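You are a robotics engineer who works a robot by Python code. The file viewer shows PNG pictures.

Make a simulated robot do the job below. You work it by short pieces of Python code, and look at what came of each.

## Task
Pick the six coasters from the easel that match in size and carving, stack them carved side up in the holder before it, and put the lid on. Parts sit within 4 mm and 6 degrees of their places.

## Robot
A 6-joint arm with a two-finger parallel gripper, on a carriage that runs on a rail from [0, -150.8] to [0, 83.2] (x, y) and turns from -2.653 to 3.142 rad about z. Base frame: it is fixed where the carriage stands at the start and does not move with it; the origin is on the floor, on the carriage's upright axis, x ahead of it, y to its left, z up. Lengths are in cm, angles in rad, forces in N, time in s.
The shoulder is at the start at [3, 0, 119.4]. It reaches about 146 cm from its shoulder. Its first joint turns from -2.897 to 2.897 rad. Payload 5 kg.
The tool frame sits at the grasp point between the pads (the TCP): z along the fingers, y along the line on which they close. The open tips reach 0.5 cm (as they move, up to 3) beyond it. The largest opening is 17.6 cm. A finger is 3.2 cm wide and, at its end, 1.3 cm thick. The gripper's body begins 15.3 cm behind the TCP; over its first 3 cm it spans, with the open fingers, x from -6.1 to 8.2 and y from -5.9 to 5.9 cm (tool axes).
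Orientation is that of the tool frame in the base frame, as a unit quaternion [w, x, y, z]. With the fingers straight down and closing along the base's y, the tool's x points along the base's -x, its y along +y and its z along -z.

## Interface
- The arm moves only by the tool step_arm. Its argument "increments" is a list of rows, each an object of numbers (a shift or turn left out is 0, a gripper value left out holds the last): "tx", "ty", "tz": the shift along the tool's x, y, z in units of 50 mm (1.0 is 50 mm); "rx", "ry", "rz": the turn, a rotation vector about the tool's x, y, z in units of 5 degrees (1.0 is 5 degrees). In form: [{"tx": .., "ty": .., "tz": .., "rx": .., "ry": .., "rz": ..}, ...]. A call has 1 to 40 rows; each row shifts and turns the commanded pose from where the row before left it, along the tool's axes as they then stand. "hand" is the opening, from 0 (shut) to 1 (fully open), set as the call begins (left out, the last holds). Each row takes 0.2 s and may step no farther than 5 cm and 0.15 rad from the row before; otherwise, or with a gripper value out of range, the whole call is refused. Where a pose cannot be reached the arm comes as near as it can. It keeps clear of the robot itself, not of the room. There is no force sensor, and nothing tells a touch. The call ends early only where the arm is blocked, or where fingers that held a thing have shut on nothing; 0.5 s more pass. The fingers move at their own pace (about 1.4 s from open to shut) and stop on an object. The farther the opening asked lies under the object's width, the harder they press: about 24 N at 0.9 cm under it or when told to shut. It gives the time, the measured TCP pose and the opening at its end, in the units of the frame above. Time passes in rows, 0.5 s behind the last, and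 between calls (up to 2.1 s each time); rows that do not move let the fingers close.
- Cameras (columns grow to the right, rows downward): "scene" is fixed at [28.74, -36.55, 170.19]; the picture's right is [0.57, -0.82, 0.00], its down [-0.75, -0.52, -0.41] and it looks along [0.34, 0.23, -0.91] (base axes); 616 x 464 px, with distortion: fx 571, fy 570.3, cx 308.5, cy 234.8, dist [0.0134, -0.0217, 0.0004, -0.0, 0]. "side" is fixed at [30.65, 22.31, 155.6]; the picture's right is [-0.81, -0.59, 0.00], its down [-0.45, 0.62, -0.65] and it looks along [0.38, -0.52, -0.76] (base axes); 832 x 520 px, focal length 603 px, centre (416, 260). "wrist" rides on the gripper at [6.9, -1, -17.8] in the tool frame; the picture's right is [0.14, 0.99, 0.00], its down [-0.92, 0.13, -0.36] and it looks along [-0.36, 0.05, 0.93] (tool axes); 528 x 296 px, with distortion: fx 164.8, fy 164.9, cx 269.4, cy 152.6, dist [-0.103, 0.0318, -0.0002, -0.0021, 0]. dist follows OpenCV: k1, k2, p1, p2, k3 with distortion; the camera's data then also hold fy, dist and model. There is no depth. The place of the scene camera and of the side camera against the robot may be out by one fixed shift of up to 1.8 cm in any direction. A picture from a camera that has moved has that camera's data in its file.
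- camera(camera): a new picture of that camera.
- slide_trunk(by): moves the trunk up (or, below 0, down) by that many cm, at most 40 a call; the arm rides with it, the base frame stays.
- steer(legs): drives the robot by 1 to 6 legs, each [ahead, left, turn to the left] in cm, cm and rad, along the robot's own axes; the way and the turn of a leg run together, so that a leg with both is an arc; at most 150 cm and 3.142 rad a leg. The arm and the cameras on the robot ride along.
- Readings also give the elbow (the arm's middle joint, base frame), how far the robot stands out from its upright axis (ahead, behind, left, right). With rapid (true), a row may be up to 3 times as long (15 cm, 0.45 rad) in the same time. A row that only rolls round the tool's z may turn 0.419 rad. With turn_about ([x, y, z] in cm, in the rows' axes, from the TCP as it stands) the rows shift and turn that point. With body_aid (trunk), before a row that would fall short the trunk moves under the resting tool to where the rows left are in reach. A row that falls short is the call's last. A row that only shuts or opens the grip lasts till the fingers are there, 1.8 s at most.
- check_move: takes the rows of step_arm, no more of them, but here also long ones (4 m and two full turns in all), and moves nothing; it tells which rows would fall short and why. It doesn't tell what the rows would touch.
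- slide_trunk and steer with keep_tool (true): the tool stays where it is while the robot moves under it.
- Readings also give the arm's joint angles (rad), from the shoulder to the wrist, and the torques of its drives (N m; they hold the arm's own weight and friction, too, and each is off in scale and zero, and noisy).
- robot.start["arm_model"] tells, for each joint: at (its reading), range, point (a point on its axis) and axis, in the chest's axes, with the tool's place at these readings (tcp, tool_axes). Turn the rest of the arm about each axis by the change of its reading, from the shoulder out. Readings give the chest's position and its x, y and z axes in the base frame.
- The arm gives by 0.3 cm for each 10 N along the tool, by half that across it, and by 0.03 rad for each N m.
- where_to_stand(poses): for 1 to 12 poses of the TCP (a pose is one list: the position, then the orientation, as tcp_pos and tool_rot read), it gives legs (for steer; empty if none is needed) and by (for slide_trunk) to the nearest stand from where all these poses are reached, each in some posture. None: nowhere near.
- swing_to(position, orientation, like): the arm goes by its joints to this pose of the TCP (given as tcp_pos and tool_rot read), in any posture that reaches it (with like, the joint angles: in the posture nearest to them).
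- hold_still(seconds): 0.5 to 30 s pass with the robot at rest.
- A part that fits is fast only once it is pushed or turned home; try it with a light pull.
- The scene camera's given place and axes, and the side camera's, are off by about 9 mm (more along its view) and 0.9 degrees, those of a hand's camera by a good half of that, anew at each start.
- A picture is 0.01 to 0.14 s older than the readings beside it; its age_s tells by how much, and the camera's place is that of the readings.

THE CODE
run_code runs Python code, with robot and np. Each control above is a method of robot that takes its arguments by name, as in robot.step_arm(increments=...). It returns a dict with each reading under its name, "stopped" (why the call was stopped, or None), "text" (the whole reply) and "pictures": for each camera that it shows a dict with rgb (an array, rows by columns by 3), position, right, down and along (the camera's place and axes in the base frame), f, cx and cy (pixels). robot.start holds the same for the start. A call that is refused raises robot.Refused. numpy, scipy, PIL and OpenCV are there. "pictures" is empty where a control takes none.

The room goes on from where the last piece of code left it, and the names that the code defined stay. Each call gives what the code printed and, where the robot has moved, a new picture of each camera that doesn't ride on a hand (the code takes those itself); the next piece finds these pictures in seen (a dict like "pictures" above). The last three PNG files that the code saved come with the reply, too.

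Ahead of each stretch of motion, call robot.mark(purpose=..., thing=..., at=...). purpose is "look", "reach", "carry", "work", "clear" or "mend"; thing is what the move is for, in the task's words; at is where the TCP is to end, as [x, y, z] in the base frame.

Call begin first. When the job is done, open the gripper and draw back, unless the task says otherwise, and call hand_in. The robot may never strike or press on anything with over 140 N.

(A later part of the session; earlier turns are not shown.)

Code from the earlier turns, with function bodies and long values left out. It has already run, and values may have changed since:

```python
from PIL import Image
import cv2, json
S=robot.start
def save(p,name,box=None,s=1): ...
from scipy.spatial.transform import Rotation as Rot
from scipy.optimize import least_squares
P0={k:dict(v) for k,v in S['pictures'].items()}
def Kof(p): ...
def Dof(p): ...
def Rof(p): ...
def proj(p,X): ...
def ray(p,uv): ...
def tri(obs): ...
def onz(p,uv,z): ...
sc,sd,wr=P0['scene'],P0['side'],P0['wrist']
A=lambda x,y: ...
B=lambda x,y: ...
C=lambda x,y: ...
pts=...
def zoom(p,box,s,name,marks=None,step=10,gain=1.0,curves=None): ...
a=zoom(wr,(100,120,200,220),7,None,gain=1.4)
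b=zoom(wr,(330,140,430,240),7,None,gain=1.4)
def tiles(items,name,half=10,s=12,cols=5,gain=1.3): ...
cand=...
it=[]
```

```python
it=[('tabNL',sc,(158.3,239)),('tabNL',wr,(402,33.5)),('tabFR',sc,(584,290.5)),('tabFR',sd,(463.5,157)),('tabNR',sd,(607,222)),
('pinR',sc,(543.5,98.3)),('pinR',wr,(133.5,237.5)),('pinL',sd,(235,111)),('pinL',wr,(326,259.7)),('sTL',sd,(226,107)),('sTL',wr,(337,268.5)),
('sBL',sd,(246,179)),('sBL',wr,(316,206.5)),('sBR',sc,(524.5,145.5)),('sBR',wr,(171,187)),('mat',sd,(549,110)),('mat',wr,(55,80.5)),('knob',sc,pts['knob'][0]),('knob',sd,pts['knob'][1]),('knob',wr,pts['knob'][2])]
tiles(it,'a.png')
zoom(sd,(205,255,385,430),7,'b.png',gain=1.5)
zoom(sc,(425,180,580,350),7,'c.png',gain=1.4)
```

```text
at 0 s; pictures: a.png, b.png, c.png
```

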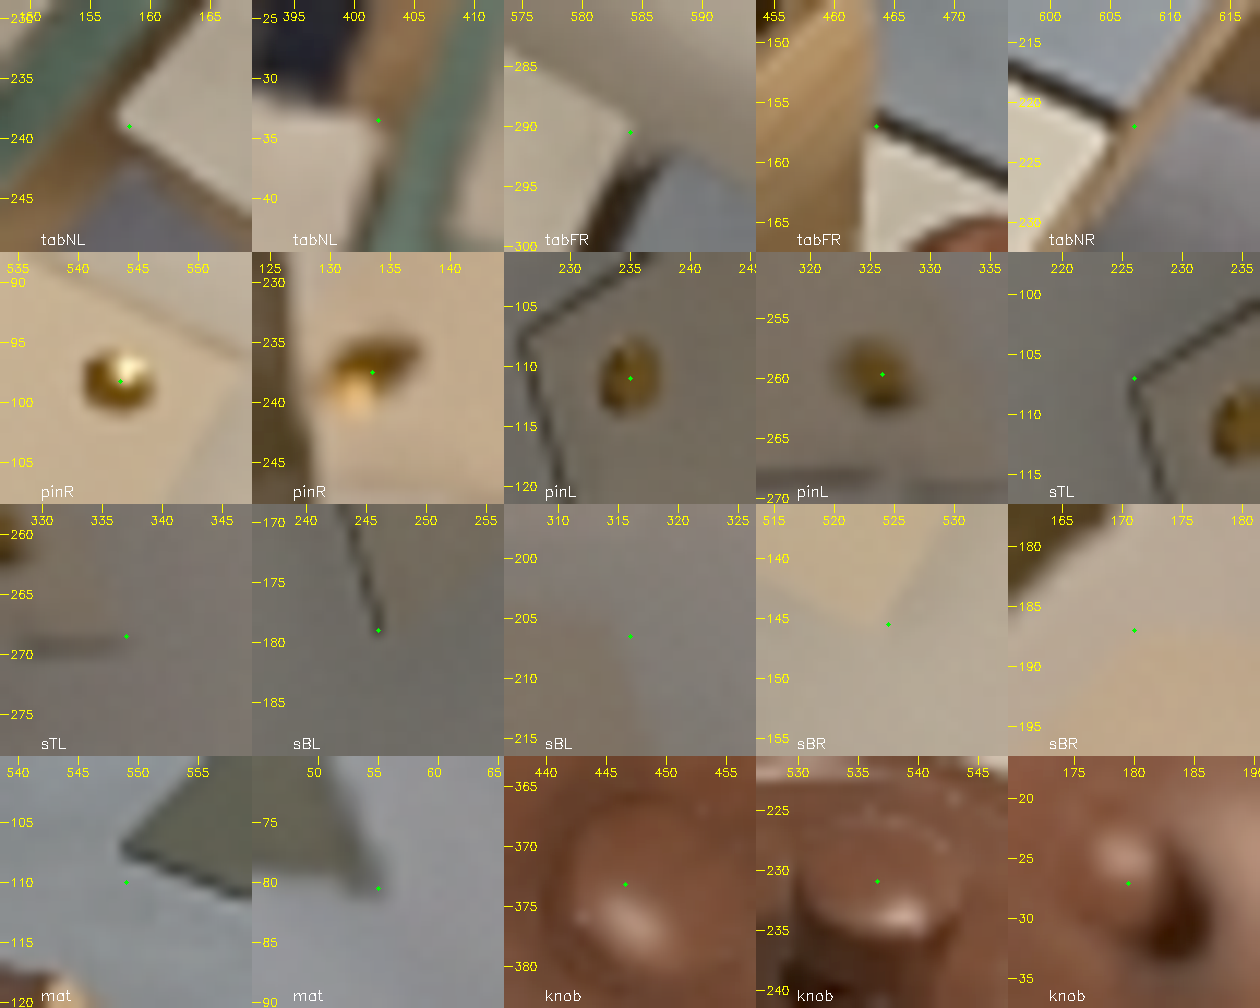

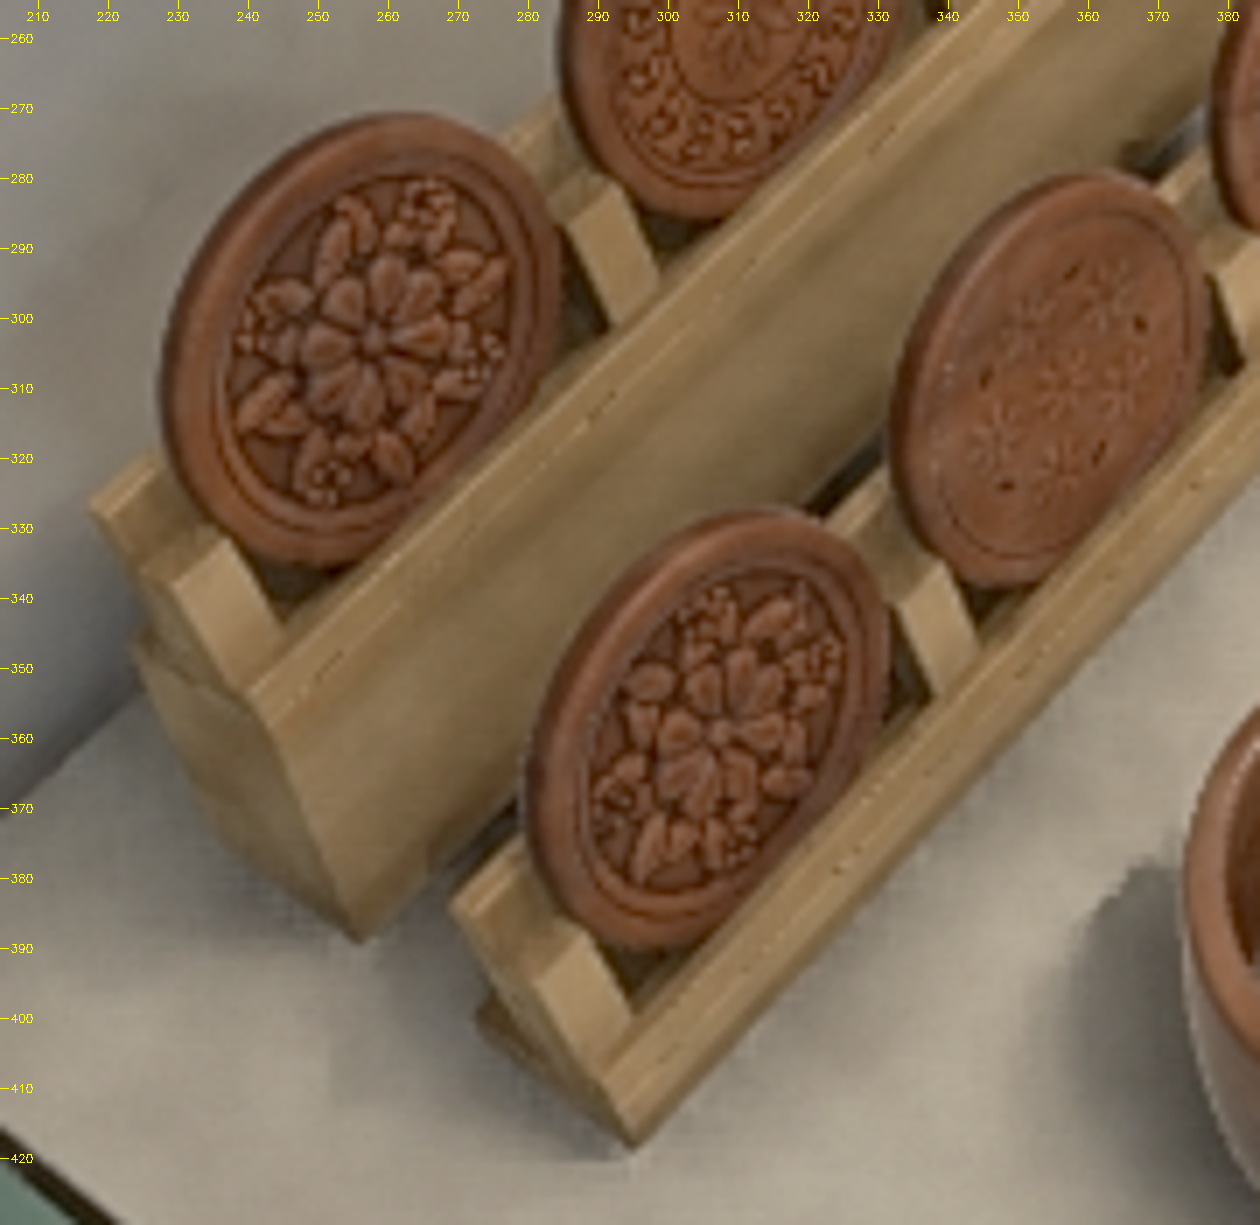

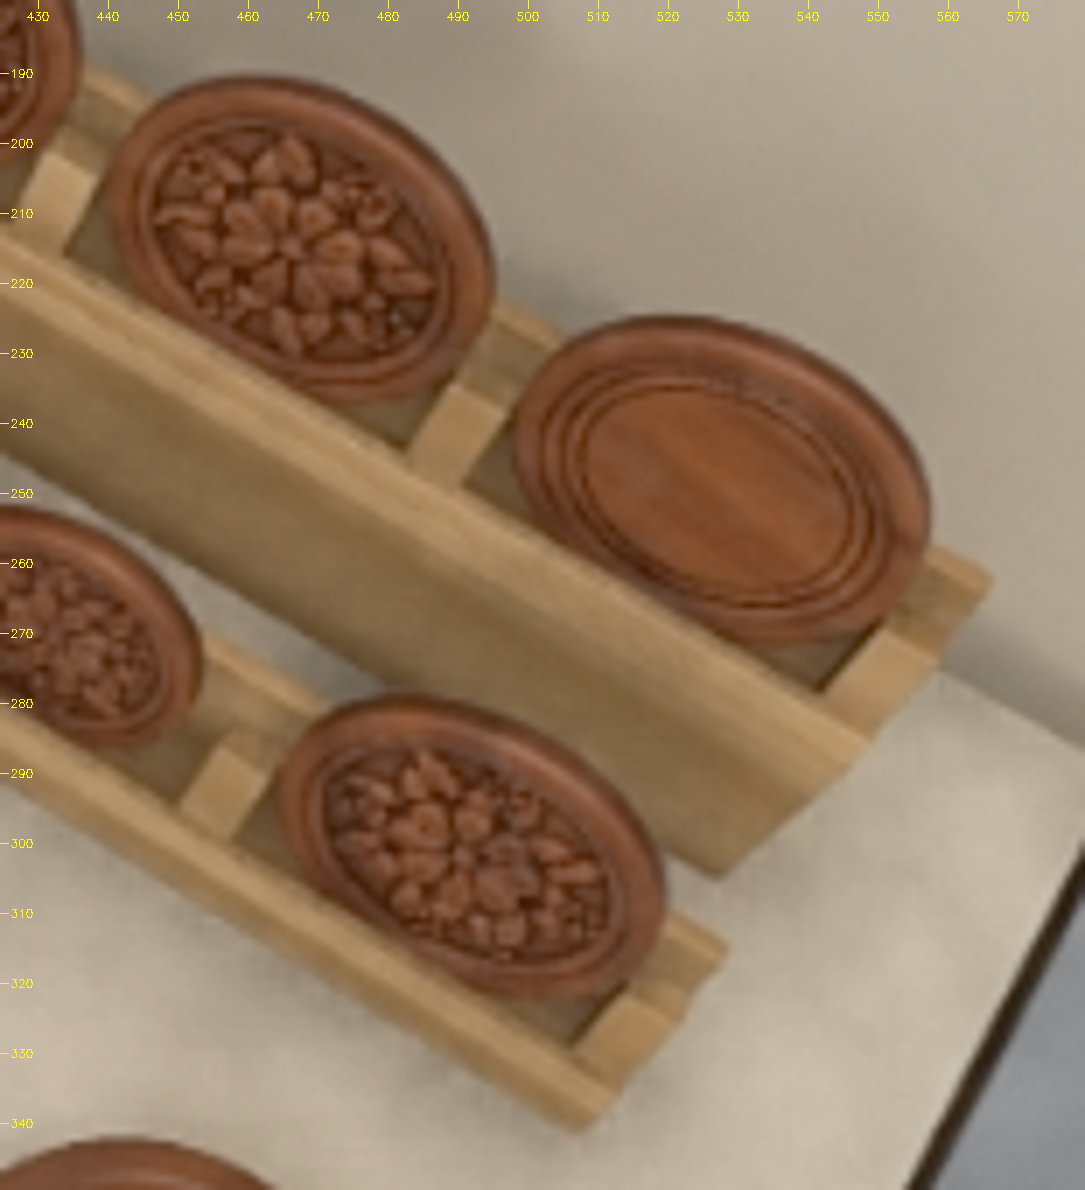

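```python
it=[]
for j,p in enumerate((sc,sd)):
    for k in ('T1','T3','T4','B1','B3','B5'): it.append((k,p,pts[k][j]))
tiles(it,'a.png',half=14,s=11,cols=3,gain=1.6)
zoom(sc,(240,90,400,220),8,'b.png',gain=1.4)
zoom(sd,(370,105,510,265),8,'c.png',gain=1.4)
```

```text
at 0 s; pictures: a.png, b.png, c.png
```

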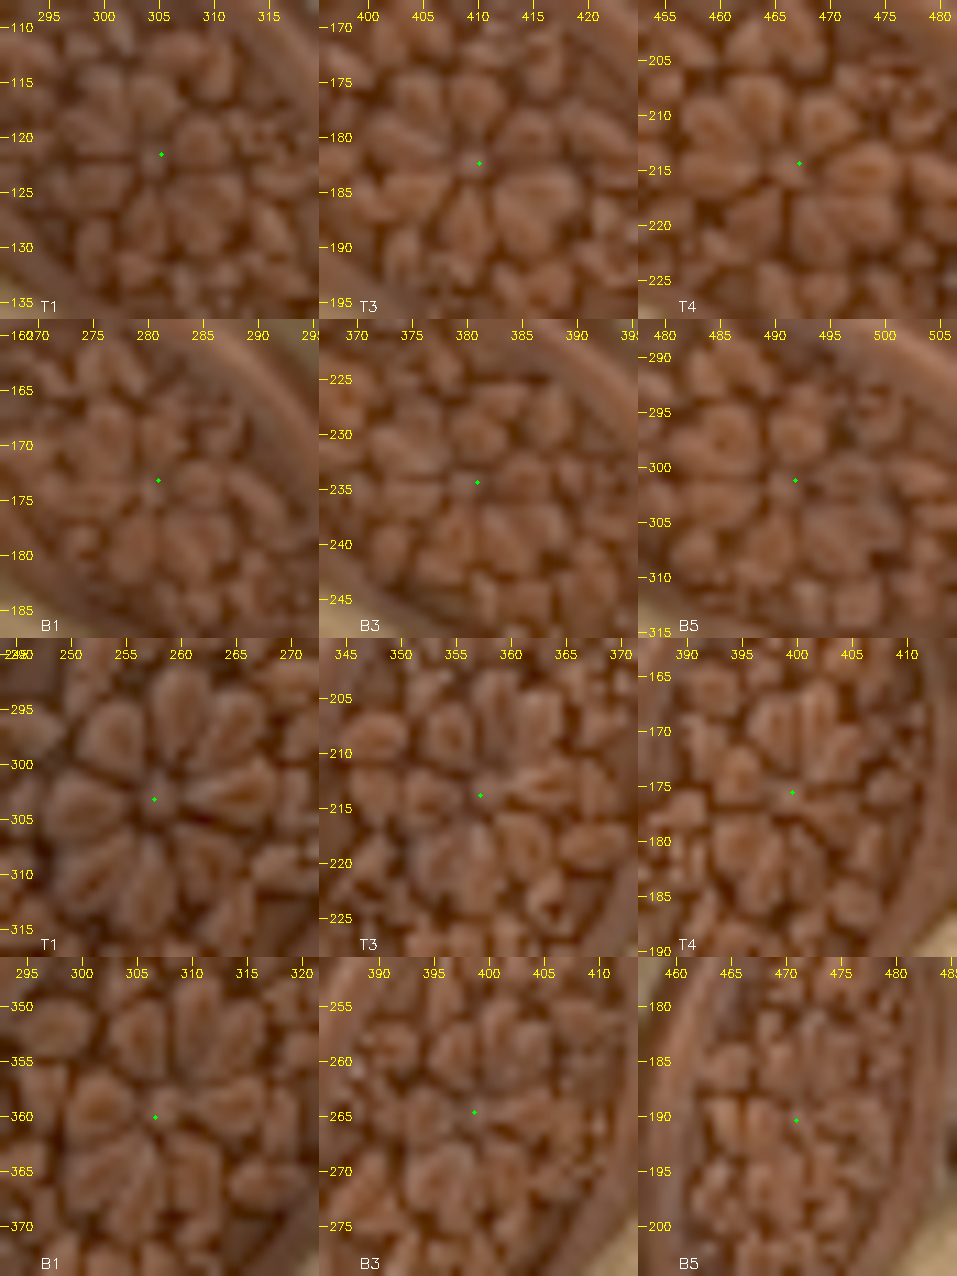

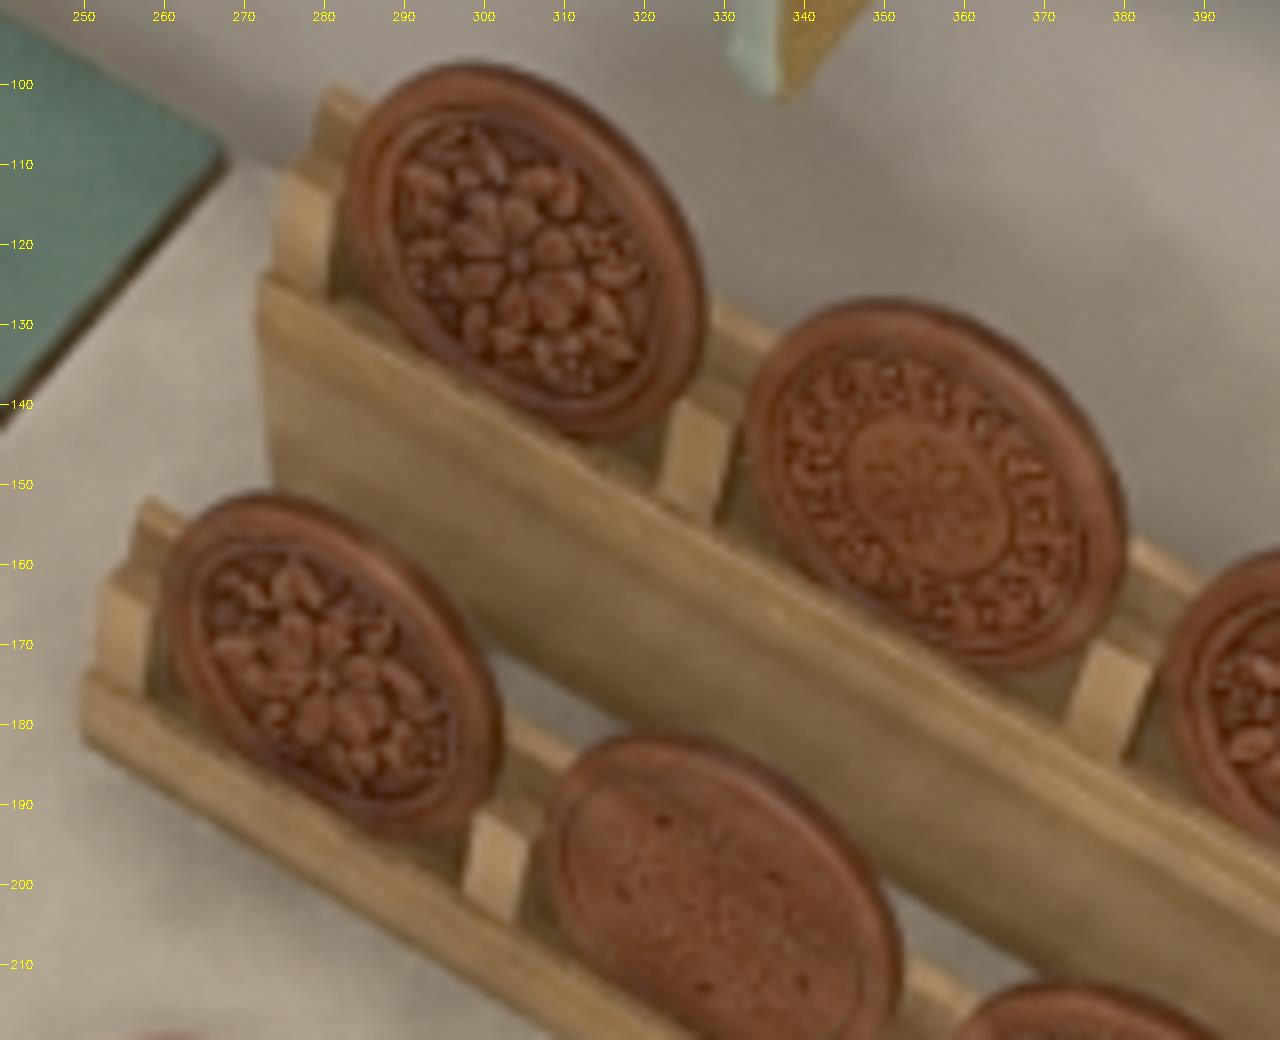

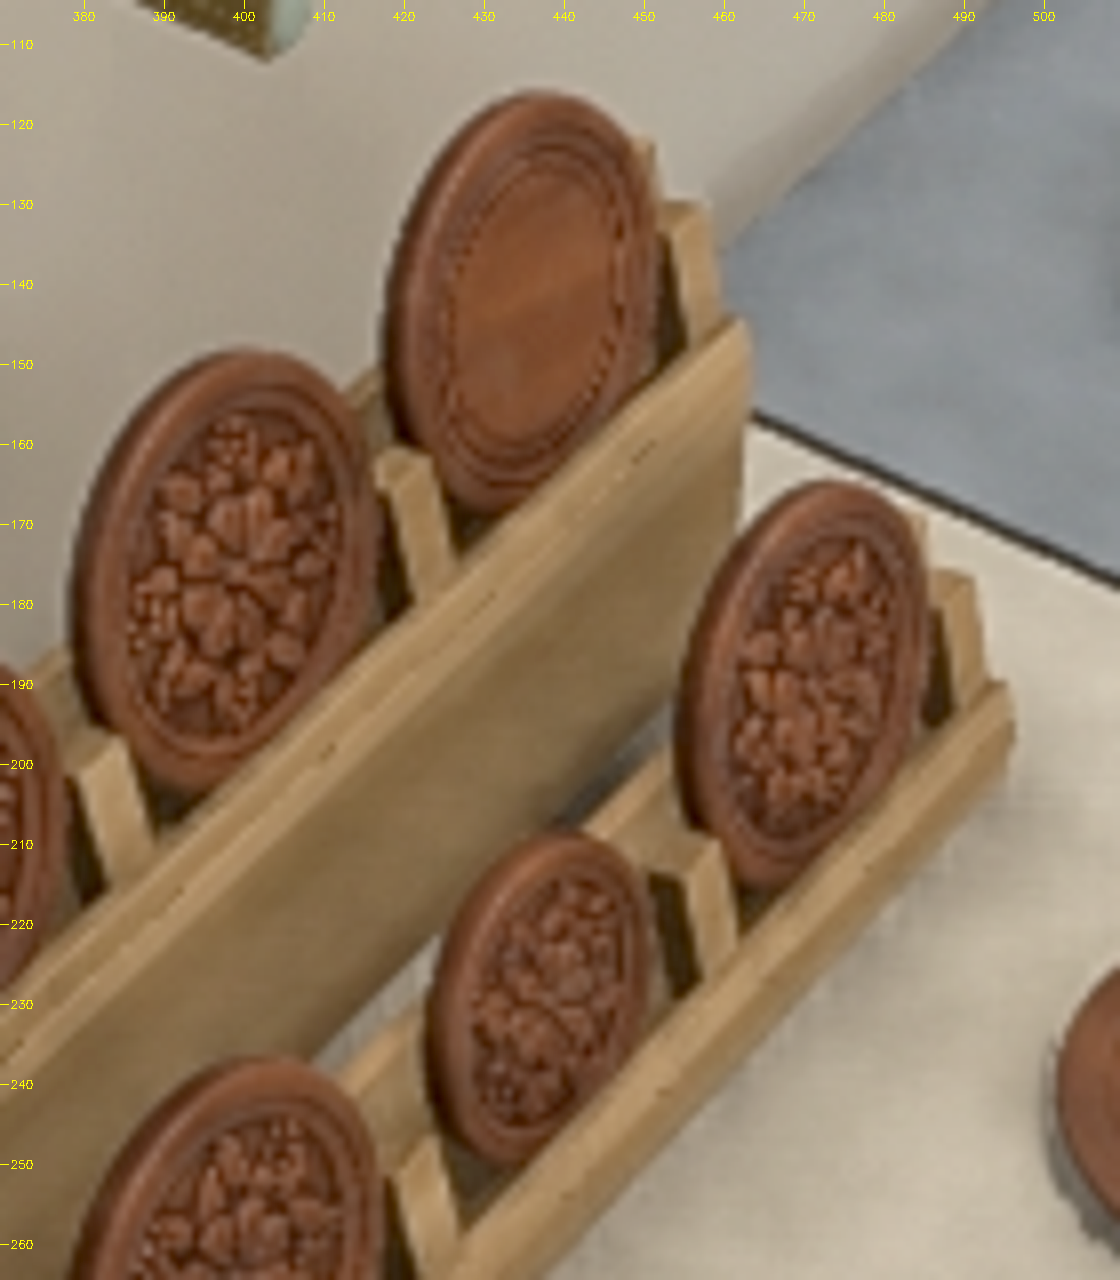

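```python
def Rq(q): return Rot.from_quat([q[1],q[2],q[3],q[0]]).as_matrix()
def qR(R):
    q=Rot.from_matrix(R).as_quat(); return [q[3],q[0],q[1],q[2]]
def pose(r): return np.array(r['tcp_pos'],float),Rq(r['tool_rot'])
CAL={'scene':np.zeros(6),'side':np.zeros(6),'wrist':np.zeros(6)}
def corr(p,name,c=None):
    c=CAL[name] if c is None else c
    R=Rof(p); R2=Rot.from_rotvec(c[3:]).as_matrix()@R
    q=dict(p); q['position']=p['position']+c[:3]@R; q['right'],q['down'],q['along']=R2
    return q
V={'sc':('scene',sc),'sd':('side',sd),'w0':('wrist',wr)}
OBS={ # static points
'pFL':{'sc':(326.1,244.5),'sd':(393.3,332.5),'w0':(292.2,83.0)},
'pFR':{'sc':(400.2,290.8),'sd':(449.3,270.5),'w0':(235.7,74.4)},
'pNR':{'sc':(354.5,360.5),'sd':(525.8,313.0),'w0':(240.4,10.4)},
'pNL':{'sc':(279.0,309.9),'sd':(473.7,382.7),'w0':(303.1,20.2)},
'tabNL':{'sc':(157,238.6),'w0':(402,33.5)},
'pinR':{'sc':(543.5,98.2),'w0':(133.7,237.8)},'pinL':{'sd':(235,111),'w0':(325.7,259.7)},
'sTL':{'sd':(225.8,107.5),'w0':(336.5,269)},
'mat':{'sd':(548.3,107),'w0':(55.5,80.8)},
'T1':{'sc':(304.6,122.0),'sd':(257.8,303.0)},'T3':{'sc':(409.7,182.4),'sd':(357.2,213.3)},'T4':{'sc':(466.0,214.9),'sd':(399.0,176.0)},
'B1':{'sc':(280.1,174.2),'sd':(307.5,359.5)},'B3':{'sc':(379.5,234.6),'sd':(398.3,264.7)},'B5':{'sc':(490.6,302.0),'sd':(471.3,190.0)},
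'eTL':{'sc':(279.8,103.3),'sd':(219.3,329.3)},'eBL':{'sc':(256.3,154.5),'sd':(270.7,386.2)},
}
# tool-fixed points: (view, pose, width, side(+1/-1), feature, uv)
T0=pose(S)
G=[('sc',1,'tipN',(337.3,102.3)),('sd',1,'tipN',(310.5,188)),('w0',1,'tipN',(347.5,152)),('sc',1,'tipF',(350.3,87)),('w0',1,'tipF',(339,175.5)),
('sc',-1,'tipN',(453.3,166.5)),('sd',-1,'tipN',(403.3,112)),('w0',-1,'tipN',(192,131.8)),('sd',-1,'tipF',(383.7,103.7)),('w0',-1,'tipF',(192.8,157)),
('sc',1,'topN',(336.5,81.5)),('sd',1,'topN',(305,160.5)),('w0',1,'topN',(366,169)),('sc',1,'topF',(351,67)),('w0',1,'topF',(356,195.5)),
('sd',-1,'topN',(403.5,83.5)),('w0',-1,'topN',(171,143.5)),('sd',-1,'topF',(383.8,77)),('w0',-1,'topF',(174,172.5)),
('sc',1,'hub1',(327.7,75.5)),('sd',1,'hub1',(295,166)),('w0',1,'hub1',(384.5,171)),('sc',1,'hub2',(328,47.5)),('sd',1,'hub2',(286.8,128.8)),
('sc',-1,'hub1',(473.8,154.8)),('sd',-1,'hub1',(411.8,76)),('w0',-1,'hub1',(150.7,139.8)),('sc',-1,'hub2',(486.3,131.3)),('sd',-1,'hub2',(412,39)),
('w0',-1,'hub2',(92,165.7)),('w0',1,'hub2',(434.5,208.7))]
GOBS=[(v,'g0',s,f,uv) for v,s,f,uv in G]
GST={'g0':(T0,17.6)}
def feat(g,f,s,hw,tz):
    w,L,hx,hy,hz,h2x,h2y,h2z=g
    return {'tipN':[w,s*hw,tz],'tipF':[-w,s*hw,tz],'topN':[w,s*hw,tz-L],'topF':[-w,s*hw,tz-L],'hub1':[hx,s*(hw+hy),tz-hz],'hub2':[h2x,s*(hw+h2y),tz-h2z]}[f]
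def BA(verbose=True):
    global PT,GP,GZ
    names=list(OBS); gs=list(GST)
    X0=[tri([(corr(V[v][1],V[v][0]),uv) for v,uv in OBS[n].items()])[0] for n in names]
    x0=np.r_[CAL['scene'],CAL['side'],CAL['wrist'],[1.6,4,1.8,1.3,4,1.8,1.3,9],np.ravel([[GST[g][1]/2,0.5 if g=='g0' else 2.5] for g in gs]),np.ravel(X0)]
    def un(x):
        return {'scene':x[:6],'side':x[6:12],'wrist':x[12:18]},x[18:26],dict(zip(gs,x[26:26+2*len(gs)].reshape(-1,2))),dict(zip(names,x[26+2*len(gs):].reshape(-1,3)))
    def res(x,lab=False):
        c,g,gz,X=un(x); cams={v:corr(p,n,c[n]) for v,(n,p) in V.items()}
        r=[];L=[]
        for n in names:
            for v,uv in OBS[n].items(): r.append((proj(cams[v],X[n])[0]-uv)/0.5);L.append((n,v))
        for v,gn,s,f,uv in GOBS:
            (t,R),w=GST[gn]
            r.append((proj(cams[v],t+R@feat(g,f,s,*gz[gn]))[0]-uv)/0.6);L.append((v,gn,s,f))
        if lab: return L,r
        r=list(np.ravel(r))
        for n in('scene','side'): r+=list(c[n][:3]/1.2)+list(c[n][3:]/0.012)
        r+=list(c['wrist'][:3]/0.4)+list(c['wrist'][3:]/0.007)
        r.append((gz['g0'][1]-0.5)/0.1)
        for gn in gs: r.append((gz[gn][0]-GST[gn][1]/2)/0.07)
        zs=np.array([X[k][2] for k in('pFL','pFR','pNR','pNL')]); r+=list((zs-zs.mean())/0.02)
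        for grp in(('T1','T3','T4'),('B1','B3','B5')):
            zs=np.array([X[k][2] for k in grp]); r+=list((zs-zs.mean())/0.03)
        r.append((X['pinL'][2]-X['pinR'][2])/0.05)
        return np.array(r)
    o=least_squares(res,x0,loss='soft_l1',f_scale=2)
    c,GP,GZ,PT=un(o.x); CAL.update(c)
    sdv=np.sqrt(np.diag(np.linalg.inv(o.jac.T@o.jac))); cs,gps,gzs,PS=un(sdv)
    if verbose:
        for n in c: print(n,c[n][:3].round(2),np.degrees(c[n][3:]).round(2))
        print('grip',GP.round(2),{k:v.round(2) for k,v in GZ.items()})
        for n in names: print(n,PT[n].round(2),PS[n].round(2))
        L,r=res(o.x,True)
        print('rms',np.sqrt(np.mean(np.square(r))))
        for l,e in zip(L,r):
            if np.abs(e).max()>2: print(l,(e*.5).round(1))
BA()
```

```text
scene [ 0.07 -0.87  0.45] [ 0.18  0.1  -0.18]
side [-0.63  0.08  1.39] [ 0.37 -0.15  0.33]
wrist [ 0.13 -0.49  0.54] [0.2  0.28 0.25]
grip [1.52 4.16 1.68 1.64 4.52 1.63 1.75 9.54] {'g0': array([8.9 , 0.46])}
pFL [ 63.29 -16.31  78.56] [0.17 0.1  0.31]
pFR [ 63.27 -31.19  78.56] [0.17 0.13 0.31]
pNR [ 49.07 -31.2   78.56] [0.23 0.12 0.31]
pNL [ 49.03 -16.36  78.57] [0.23 0.09 0.31]
tabNL [47.45  8.75 78.53] [0.26 0.31 0.42]
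pinR [ 82.78 -34.76 111.91] [0.13 0.13 0.14]
pinL [ 82.74 -12.81 111.91] [0.12 0.08 0.13]
sTL [ 82.85 -11.81 112.91] [0.12 0.09 0.14]
mat [ 70.9  -79.2   79.16] [0.28 0.95 0.69]
T1 [75.36 -3.46 90.48] [0.14 0.17 0.23]
T3 [ 75.37 -23.79  90.47] [0.13 0.1  0.23]
T4 [ 75.3  -33.93  90.48] [0.13 0.15 0.23]
B1 [67.73 -3.42 83.94] [0.15 0.17 0.29]
B3 [ 67.8  -23.72  83.94] [0.15 0.1  0.29]
B5 [ 67.77 -44.13  83.94] [0.15 0.23 0.29]
eTL [76.29  2.28 90.39] [0.17 0.21 0.29]
eBL [68.77  2.37 83.93] [0.17 0.21 0.34]
rms 0.6218880097719701
('sc', 'g0', 1, 'topN') [1.7 0.6]
at 0 s; pictures: none, as the robot has not moved
```

```python
def cams(): return {v:corr(p,n) for v,(n,p) in V.items()}
CM=cams(); csc,csd,cw0=CM['sc'],CM['sd'],CM['w0']
def circ(c,r,n=(0,0,1),N=72,a0=0,a1=2*np.pi):
    n=np.array(n,float);n/=np.linalg.norm(n)
    v=np.array([0,1.,0]);v=v-n*(v@n);v/=np.linalg.norm(v);u=np.cross(v,n)
    a=np.linspace(a0,a1,N); return np.array(c)+r*(np.cos(a)[:,None]*u+np.sin(a)[:,None]*v)
def onplane(p,uv,c,n):
    d=ray(p,uv);t=((np.array(c)-p['position'])@n)/(d@n);return p['position']+d*t[:,None]
Za=lambda x,y:(215+x/11-.5,205+y/11-.5); Zb=lambda x,y:(360+x/10-.5,335+y/10-.5); Zc=lambda x,y:(295+x/12-.5,y/12-.5)
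inn=[(csc,[Za(*q) for q in[(170,470),(200,375),(280,280),(400,222),(520,210),(640,235),(730,300),(800,540),(770,635),(690,725),(580,778),(470,792),(350,765),(250,705)]]),
(csd,[Zb(*q) for q in[(340,185),(260,262),(210,360),(200,450),(220,550),(290,665),(390,737),(520,772),(600,132),(720,155),(830,230),(900,330),(925,450),(900,570),(840,655),(785,703)]]),
(cw0,[Zc(*q) for q in[(620,225),(520,203),(420,228),(330,310),(270,430),(250,540),(255,620),(400,775),(500,785),(600,750),(690,660),(750,530),(765,420)]])]
out=[(csc,[Za(*q) for q in[(127,470),(160,350),(250,245),(380,175),(520,158),(660,190),(760,260)]]),
(csd,[Zb(*q) for q in[(320,150),(230,222),(165,330),(140,450),(610,80),(740,103),(860,180),(945,300),(980,440)]]),
(cw0,[Zc(*q) for q in[(640,165),(540,140),(420,168),(310,255),(230,385),(500,835),(620,795),(720,700),(790,550),(805,440)]])]
def f(x):
    r=[]
    for S_,R_ in((inn,x[3]),(out,x[4])):
        for p,uv in S_: r+=list(np.linalg.norm(onz(p,uv,x[2])[:,:2]-x[:2],axis=1)-R_)
    return r
o=least_squares(f,[54,-8,85,4.7,5.5]);print('holder',o.x.round(2),np.round(o.fun,2)); H=o.x.copy()
for nm,p,uv in[('sd far L in',csd,Zb(358,178)),('sd far L out',csd,Zb(338,140)),('sd far R in',csd,Zb(572,130)),('sd far R out',csd,Zb(572,82)),('sd near L in',csd,Zb(555,772)),('sd near L out',csd,Zb(557,825)),('sd near R in',csd,Zb(770,715)),('sd near R out',csd,Zb(803,762)),
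 ('w',cw0,Zc(675,210)),('w',cw0,Zc(785,370)),('w',cw0,Zc(230,650)),('w',cw0,Zc(350,778)),('sc',csc,Za(148,497)),('sc',csc,Za(200,675)),('sc',csc,Za(772,315)),('sc',csc,Za(830,497))]:
    X=onz(p,uv,H[2])[0]; d=X[:2]-H[:2]; print(nm,X.round(2),'r',np.hypot(*d).round(2),'ang',np.degrees(np.arctan2(d[1],d[0])).round(1))
# floor of holder & slot bottoms
fl=[(csc,[Za(*q) for q in[(300,480),(380,415),(460,388),(540,380),(640,398),(720,440)]]),(csd,[Zb(*q) for q in[(255,570),(300,490),(380,420),(480,375),(560,365),(650,378)]]),(cw0,[Zc(*q) for q in[(605,500),(607,590),(580,690),(520,760)]])]
def f(x):
    r=[]
    for p,uv in fl: r+=list(np.linalg.norm(onz(p,uv,x[0])[:,:2]-H[:2],axis=1)-x[1])
    return r
o=least_squares(f,[79,4.7]);print('floor',o.x.round(2),np.round(o.fun,2))
for uv in(Zb(470,295),Zb(670,965)):
    o=least_squares(lambda z:np.linalg.norm(onz(csd,uv,z[0])[0,:2]-H[:2])-(H[3]+H[4])/2-.05,[81]);print('slot bottom',o.x)
zoom(sc,(400,332,492,422),11,'a.png',gain=1.4)
zoom(sd,(492,205,580,280),12,'b.png',gain=1.5)
zoom(wr,(152,0,216,62),14,'c.png',gain=1.3)
```

```text
holder [53.99 -9.24 85.09  4.65  5.42] [ 0.06  0.1   0.11  0.04  0.01  0.09  0.06 -0.02  0.05  0.03 -0.03 -0.06
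 -0.09 -0.    0.08  0.06  0.05  0.02  0.02  0.09  0.11  0.1  -0.1   0.02
  0.01  0.02  0.03  0.06  0.04  0.05 -0.05 -0.02 -0.   -0.13 -0.18 -0.04
  0.15  0.04 -0.1  -0.21 -0.33 -0.2   0.06 -0.09  0.06  0.08  0.12  0.1
  0.11  0.05 -0.09 -0.03 -0.02  0.02 -0.04  0.11  0.07 -0.02 -0.03  0.08
  0.11  0.06 -0.05 -0.05 -0.02 -0.1  -0.2  -0.17 -0.04]
sd far L in [ 58.43 -10.71  85.09] r 4.67 ang -18.3
sd far L out [ 59.   -11.02  85.09] r 5.32 ang -19.5
sd far R in [ 56.57 -13.    85.09] r 4.56 ang -55.5
sd far R out [ 57.01 -13.6   85.09] r 5.31 ang -55.3
sd near L in [51.28 -5.37 85.09] r 4.72 ang 125.0
sd near L out [50.84 -4.82 85.09] r 5.42 ang 125.5
sd near R in [49.57 -7.58 85.09] r 4.72 ang 159.5
sd near R out [48.87 -7.31 85.09] r 5.47 ang 159.3
w [49.1  -7.51 85.09] r 5.19 ang 160.6
w [51.04 -4.91 85.09] r 5.23 ang 124.3
w [ 57.09 -13.65  85.09] r 5.39 ang -54.9
w [ 58.8  -11.03  85.09] r 5.13 ang -20.4
sc [51.17 -5.13 85.09] r 4.99 ang 124.4
sc [49.39 -7.46 85.09] r 4.93 ang 158.9
sc [ 58.73 -10.97  85.09] r 5.04 ang -20.1
sc [ 56.83 -13.37  85.09] r 5.01 ang -55.5
floor [79.04  4.47] [ 0.06  0.1   0.05  0.05  0.09  0.15 -0.09 -0.1  -0.11 -0.06 -0.04 -0.06
  0.05 -0.04  0.02 -0.09]
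slot bottom [80.11663853]
slot bottom [79.82862628]
at 0 s; pictures: a.png, b.png, c.png
```

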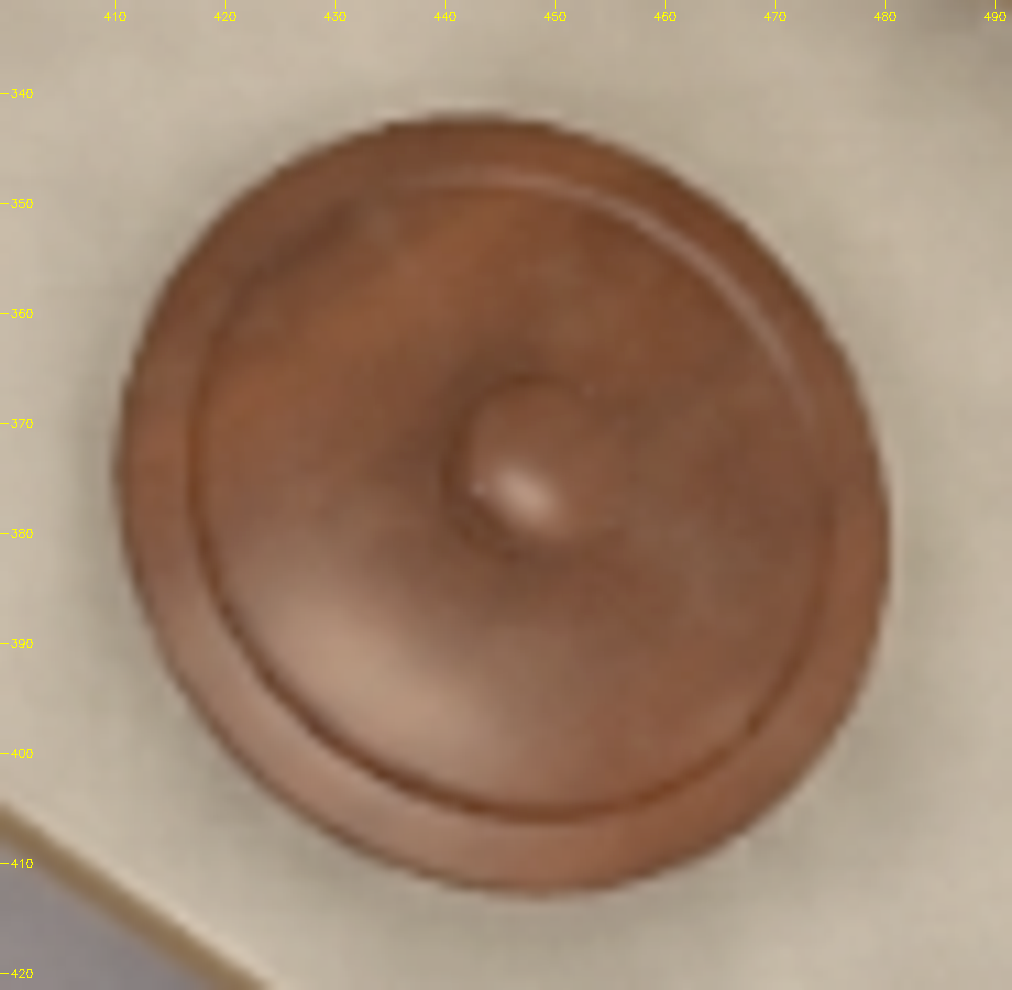

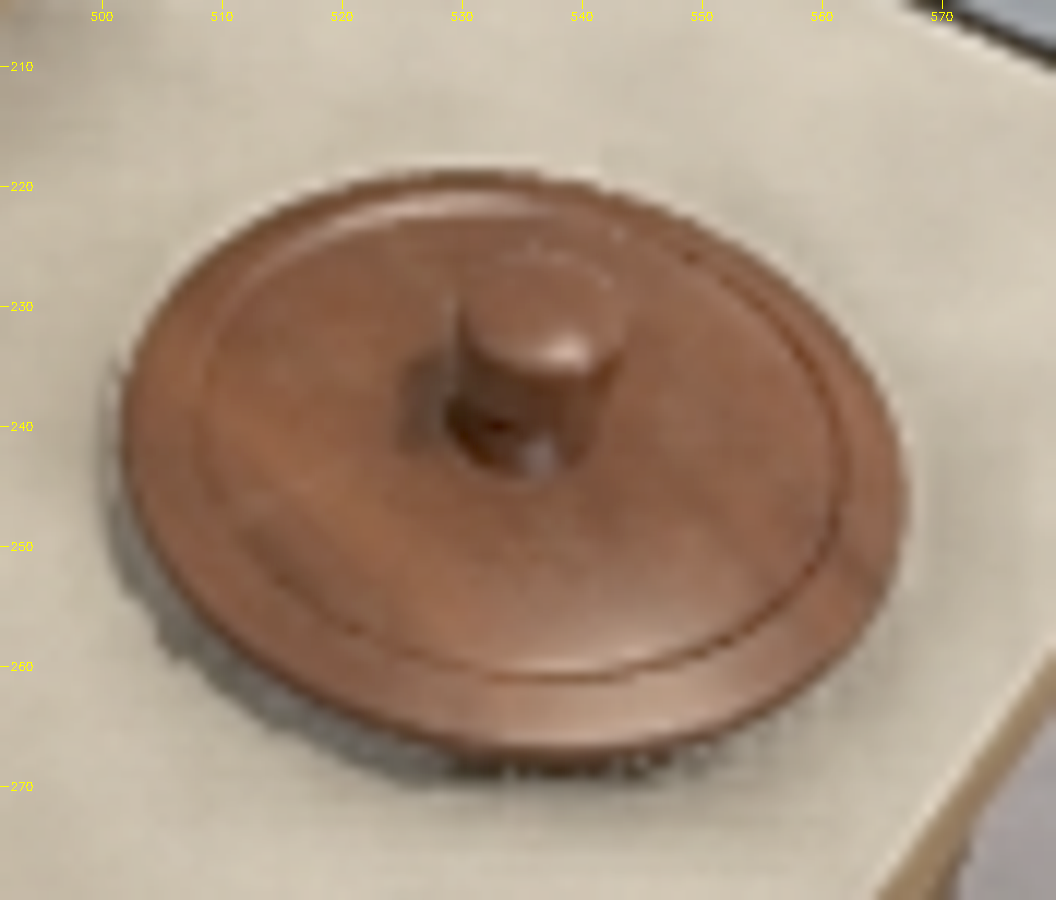

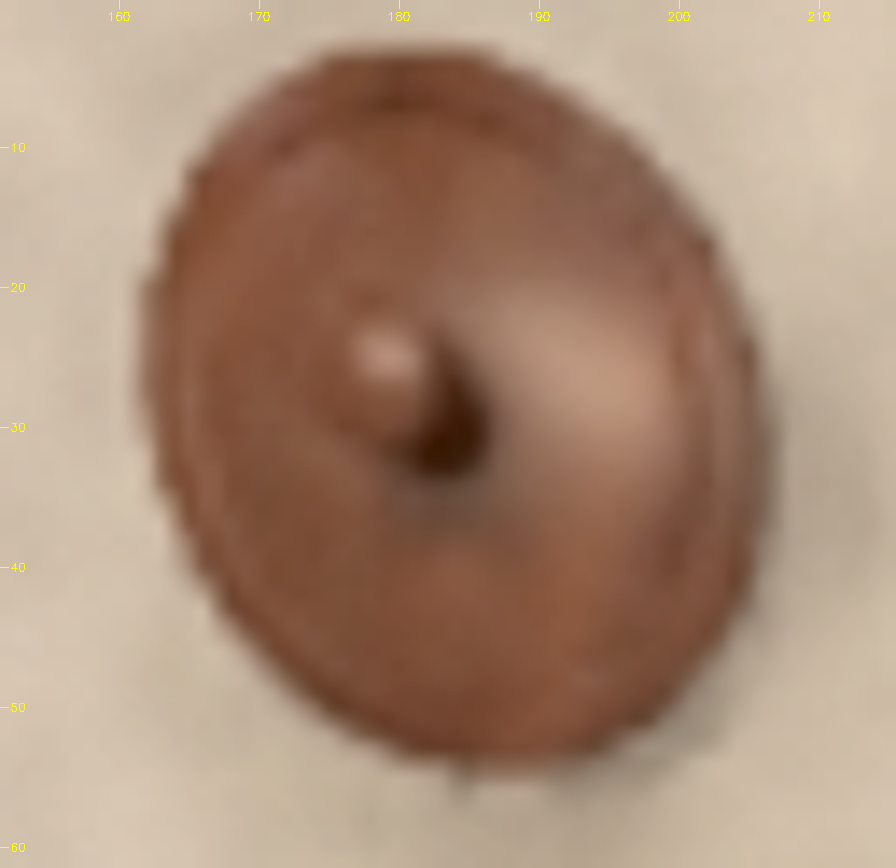

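```python
from scipy.ndimage import map_coordinates, gaussian_filter
from scipy.spatial import ConvexHull
def samp(img,uv): 
    uv=np.asarray(uv); 
    return np.stack([map_coordinates(img[...,c].astype(float),[uv[...,1],uv[...,0]],order=1,mode='nearest') for c in range(3)],-1)
def easel_axes(a):
    a=np.radians(a); return np.array([np.cos(a),0,-np.sin(a)]),np.array([np.sin(a),0,np.cos(a)])
def disc_pts(c,n,R,t,rr,N=120):
    # c centre of mid-plane, rounded edge radius rr
    L=[]
    for s in(-1,1):
        for b in np.radians([0,22,45,67,90]):
            L.append(circ(c+n*s*(t/2-rr+rr*np.sin(b)),R-rr+rr*np.cos(b),n,N))
    return np.vstack(L)
def outline(p,X,N=60):
    uv=proj(p,X); a=np.linspace(0,2*np.pi,N,endpoint=False); d=np.c_[np.cos(a),np.sin(a)]
    i=np.argmax(uv@d.T,0); return uv[i],d
def find_edges(p,uv,d,rng=3.0):
    s=np.arange(-rng,rng+.01,.1); out=[]
    for q,dd in zip(uv,d):
        col=samp(p['rgb'],q+s[:,None]*dd); g=col[:,1]
        gr=np.gradient(gaussian_filter(g,3)); i=np.argmax(gr)
        if i<10 or i>len(s)-11: continue
        a,b=col[max(i-13,0)],col[min(i+13,len(s)-1)]
        if b[1]-a[1]<22 or a[1]/a[0]>0.66 or b[1]/b[0]<0.68: continue
        w=np.clip(gr[i-8:i+9],0,None); out.append(np.r_[q+dd*(w@s[i-8:i+9])/w.sum(),dd])
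    return np.array(out).reshape(-1,4)
KS=['T1','T3','T4','B1','B3','B5']
x=np.r_[25,4.4,0.8,np.ravel([PT[k]+easel_axes(25)[0]*0.35 for k in KS])]
for rr in(0.15,0.3):
  for itn in range(3):
    n,u=easel_axes(x[0]); E={}
    for i,k in enumerate(KS):
        for v in('sc','sd','w0'):
            uv,d=outline(CM[v],disc_pts(x[3+3*i:6+3*i],n,x[1],x[2],rr)); E[k,v]=find_edges(CM[v],uv,d)
    def f(x):
        n,u=easel_axes(x[0]); r=[]
        for i,k in enumerate(KS):
            X=disc_pts(x[3+3*i:6+3*i],n,x[1],x[2],rr)
            for v in('sc','sd','w0'):
                e=E[k,v]
                if len(e): r+=list((proj(CM[v],X)@e[:,2:].T).max(0)-(e[:,:2]*e[:,2:]).sum(1))
            dd=PT[k]-x[3+3*i:6+3*i]; r+=[dd@u/0.05*.3,dd[1]/0.05*.3]
        return np.array(r)
    o=least_squares(f,x,loss='soft_l1',f_scale=.3);x=o.x
  print(rr,x[:3].round(2),np.std(o.fun),len(o.fun)); 
  for i,k in enumerate(KS): print(k,x[3+3*i:6+3*i].round(2),((PT[k]-x[3+3*i:6+3*i])@easel_axes(x[0])[0]).round(2))
CX=x.copy()
n,u=easel_axes(x[0])
zoom(sc,(240,85,580,340),4,'a.png',curves=[E[k,'sc'][:,:2] for k in KS],gain=1.3)
zoom(sd,(205,105,510,425),4,'b.png',curves=[E[k,'sd'][:,:2] for k in KS],gain=1.3)
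```

```text
0.15 [17.26  4.42  0.8 ] 0.700401361915076 697
T1 [75.42 -3.44 90.3 ] -0.11
T3 [ 75.42 -23.8   90.29] -0.11
T4 [ 75.37 -33.95  90.34] -0.1
B1 [67.85 -3.45 83.84] -0.14
B3 [ 67.84 -23.76  83.84] -0.06
B5 [ 67.82 -44.11  83.84] -0.08
0.3 [16.68  4.42  0.97] 0.6759035128381006 688
T1 [75.46 -3.44 90.31] -0.14
T3 [ 75.44 -23.8   90.31] -0.12
T4 [ 75.4  -33.95  90.36] -0.12
B1 [67.9  -3.44 83.82] -0.19
B3 [ 67.86 -23.77  83.86] -0.08
B5 [ 67.85 -44.11  83.86] -0.1
at 0 s; pictures: a.png, b.png
```

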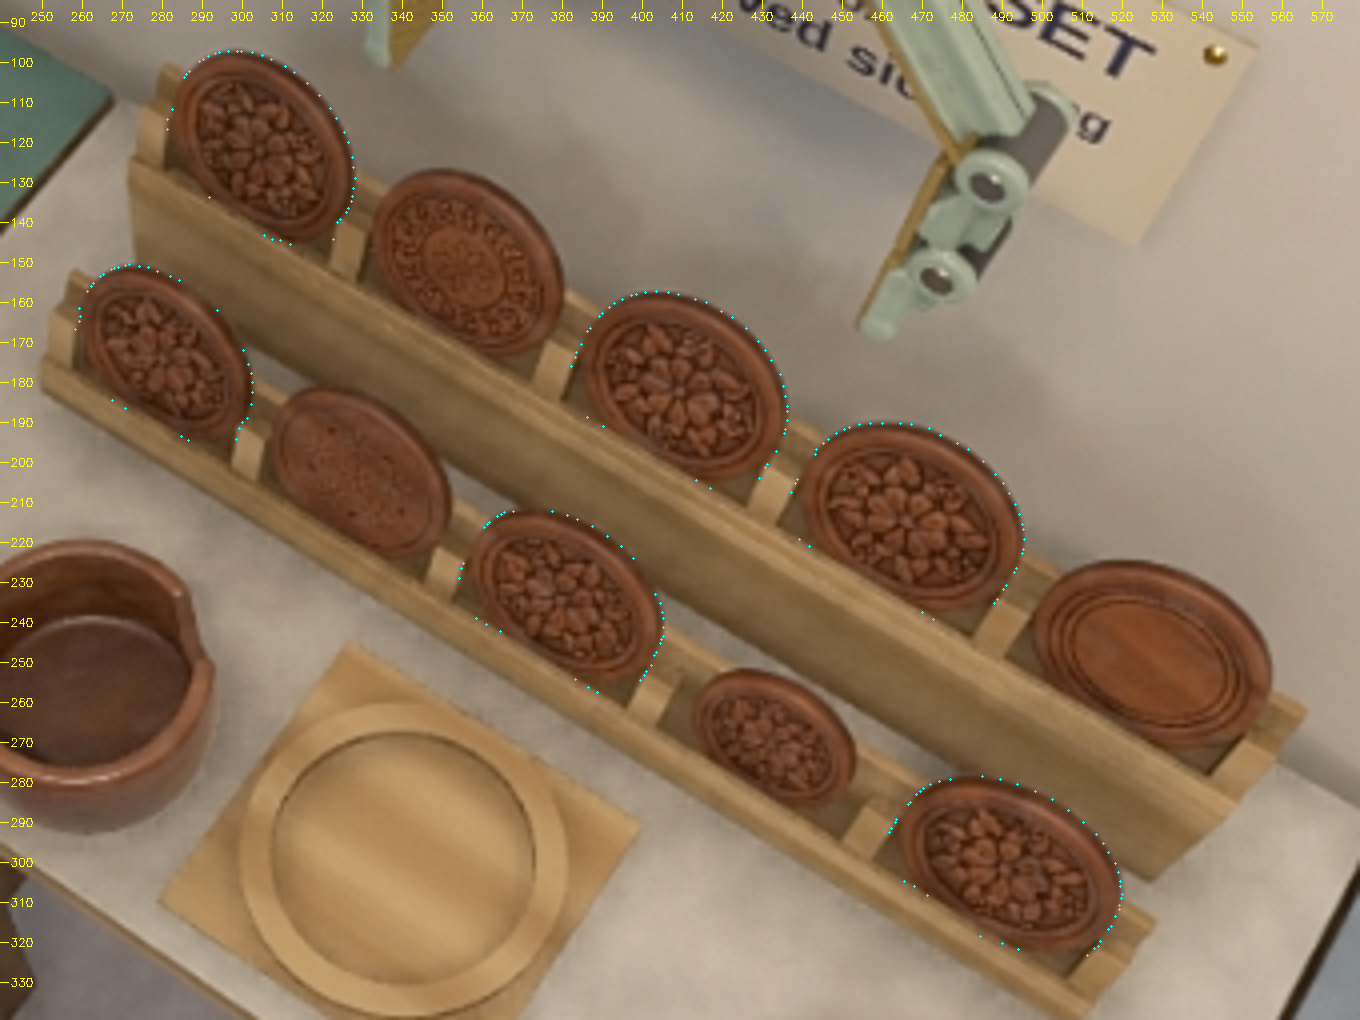

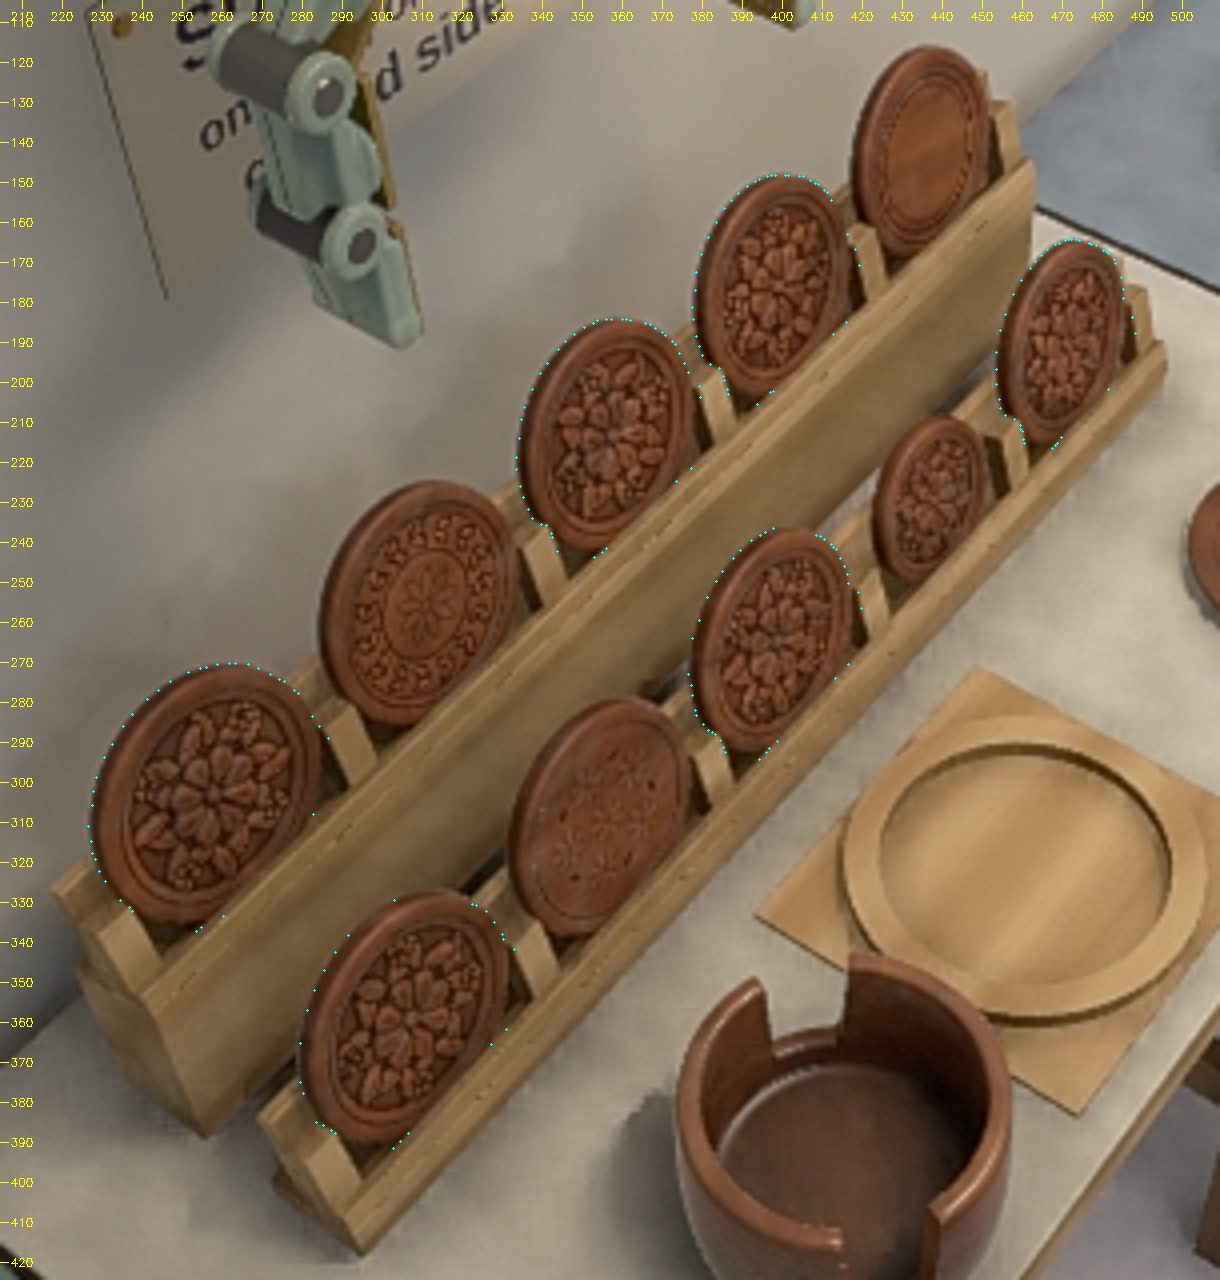

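```python
def rect(p,o,ax,ay,xr,yr,s=80,gain=1.4,grid=1.0,lines=None):
    xs=np.arange(xr[0],xr[1],1/s); ys=np.arange(yr[1],yr[0],-1/s)
    X=np.array(o)+xs[None,:,None]*np.array(ax)+ys[:,None,None]*np.array(ay)
    uv=proj(p,X.reshape(-1,3)).reshape(len(ys),len(xs),2).astype(np.float32)
    im=cv2.remap(p['rgb'],uv[...,0],uv[...,1],cv2.INTER_CUBIC)
    im=(255*(im/255.)**(1/gain)).astype(np.uint8).copy()
    if grid:
      for gx in np.arange(np.ceil(xr[0]),xr[1],grid):
        for gy in np.arange(np.ceil(yr[0]),yr[1],grid):
            cv2.circle(im,(int(round((gx-xr[0])*s)),int(round((yr[1]-gy)*s))),1,(0,255,0),-1)
        cv2.putText(im,'%g'%gx,(int((gx-xr[0])*s)-8,14),0,.45,(255,255,0),1)
      for gy in np.arange(np.ceil(yr[0]),yr[1],grid): cv2.putText(im,'%g'%gy,(2,int((yr[1]-gy)*s)+4),0,.45,(255,255,0),1)
    if lines is not None:
        for L in lines:
            for a,b in L: cv2.circle(im,(int(round((a-xr[0])*s)),int(round((yr[1]-b)*s))),1,(0,255,255),-1)
    return im
def sv(name,*ims,v=False):
    if v:
        w=max(i.shape[1] for i in ims); Image.fromarray(np.vstack([np.pad(i,((0,4),(0,w-i.shape[1]),(0,0))) for i in ims])).save(name)
    else:
        h=max(i.shape[0] for i in ims); Image.fromarray(np.hstack([np.pad(i,((0,h-i.shape[0]),(0,4),(0,0))) for i in ims])).save(name)
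sv('a.png',rect(csd,(0,2.33,0),(1,0,0),(0,0,1),(64,79),(77,93),s=70,gain=1.7))
t0,R0=T0
ims=[rect(c,t0+R0@[1.55,0,0],R0[:,1]*sg,-R0[:,2],(7.5,13),(-1.5,11),s=60) for c,sg in((csc,1),(csc,-1),(csd,1),(csd,-1))]
sv('b.png',*ims)
n,u=easel_axes(18)
a=np.linspace(0,2*np.pi,60)
ims=[rect(c,PT[k]-n*0.15,(0,-1,0),u,(-6.5,6.5),(-5.5,5.5),s=50,lines=[np.c_[np.cos(a),np.sin(a)]*r_ for r_ in(3.4,4.4)]) for c,k in((csd,'T1'),(csd,'B1'),(csc,'T4'),(csc,'B3'))]
sv('c.png',np.hstack(ims[:2]),np.hstack(ims[2:]),v=True)
```

```text
at 0 s; pictures: a.png, b.png, c.png
```

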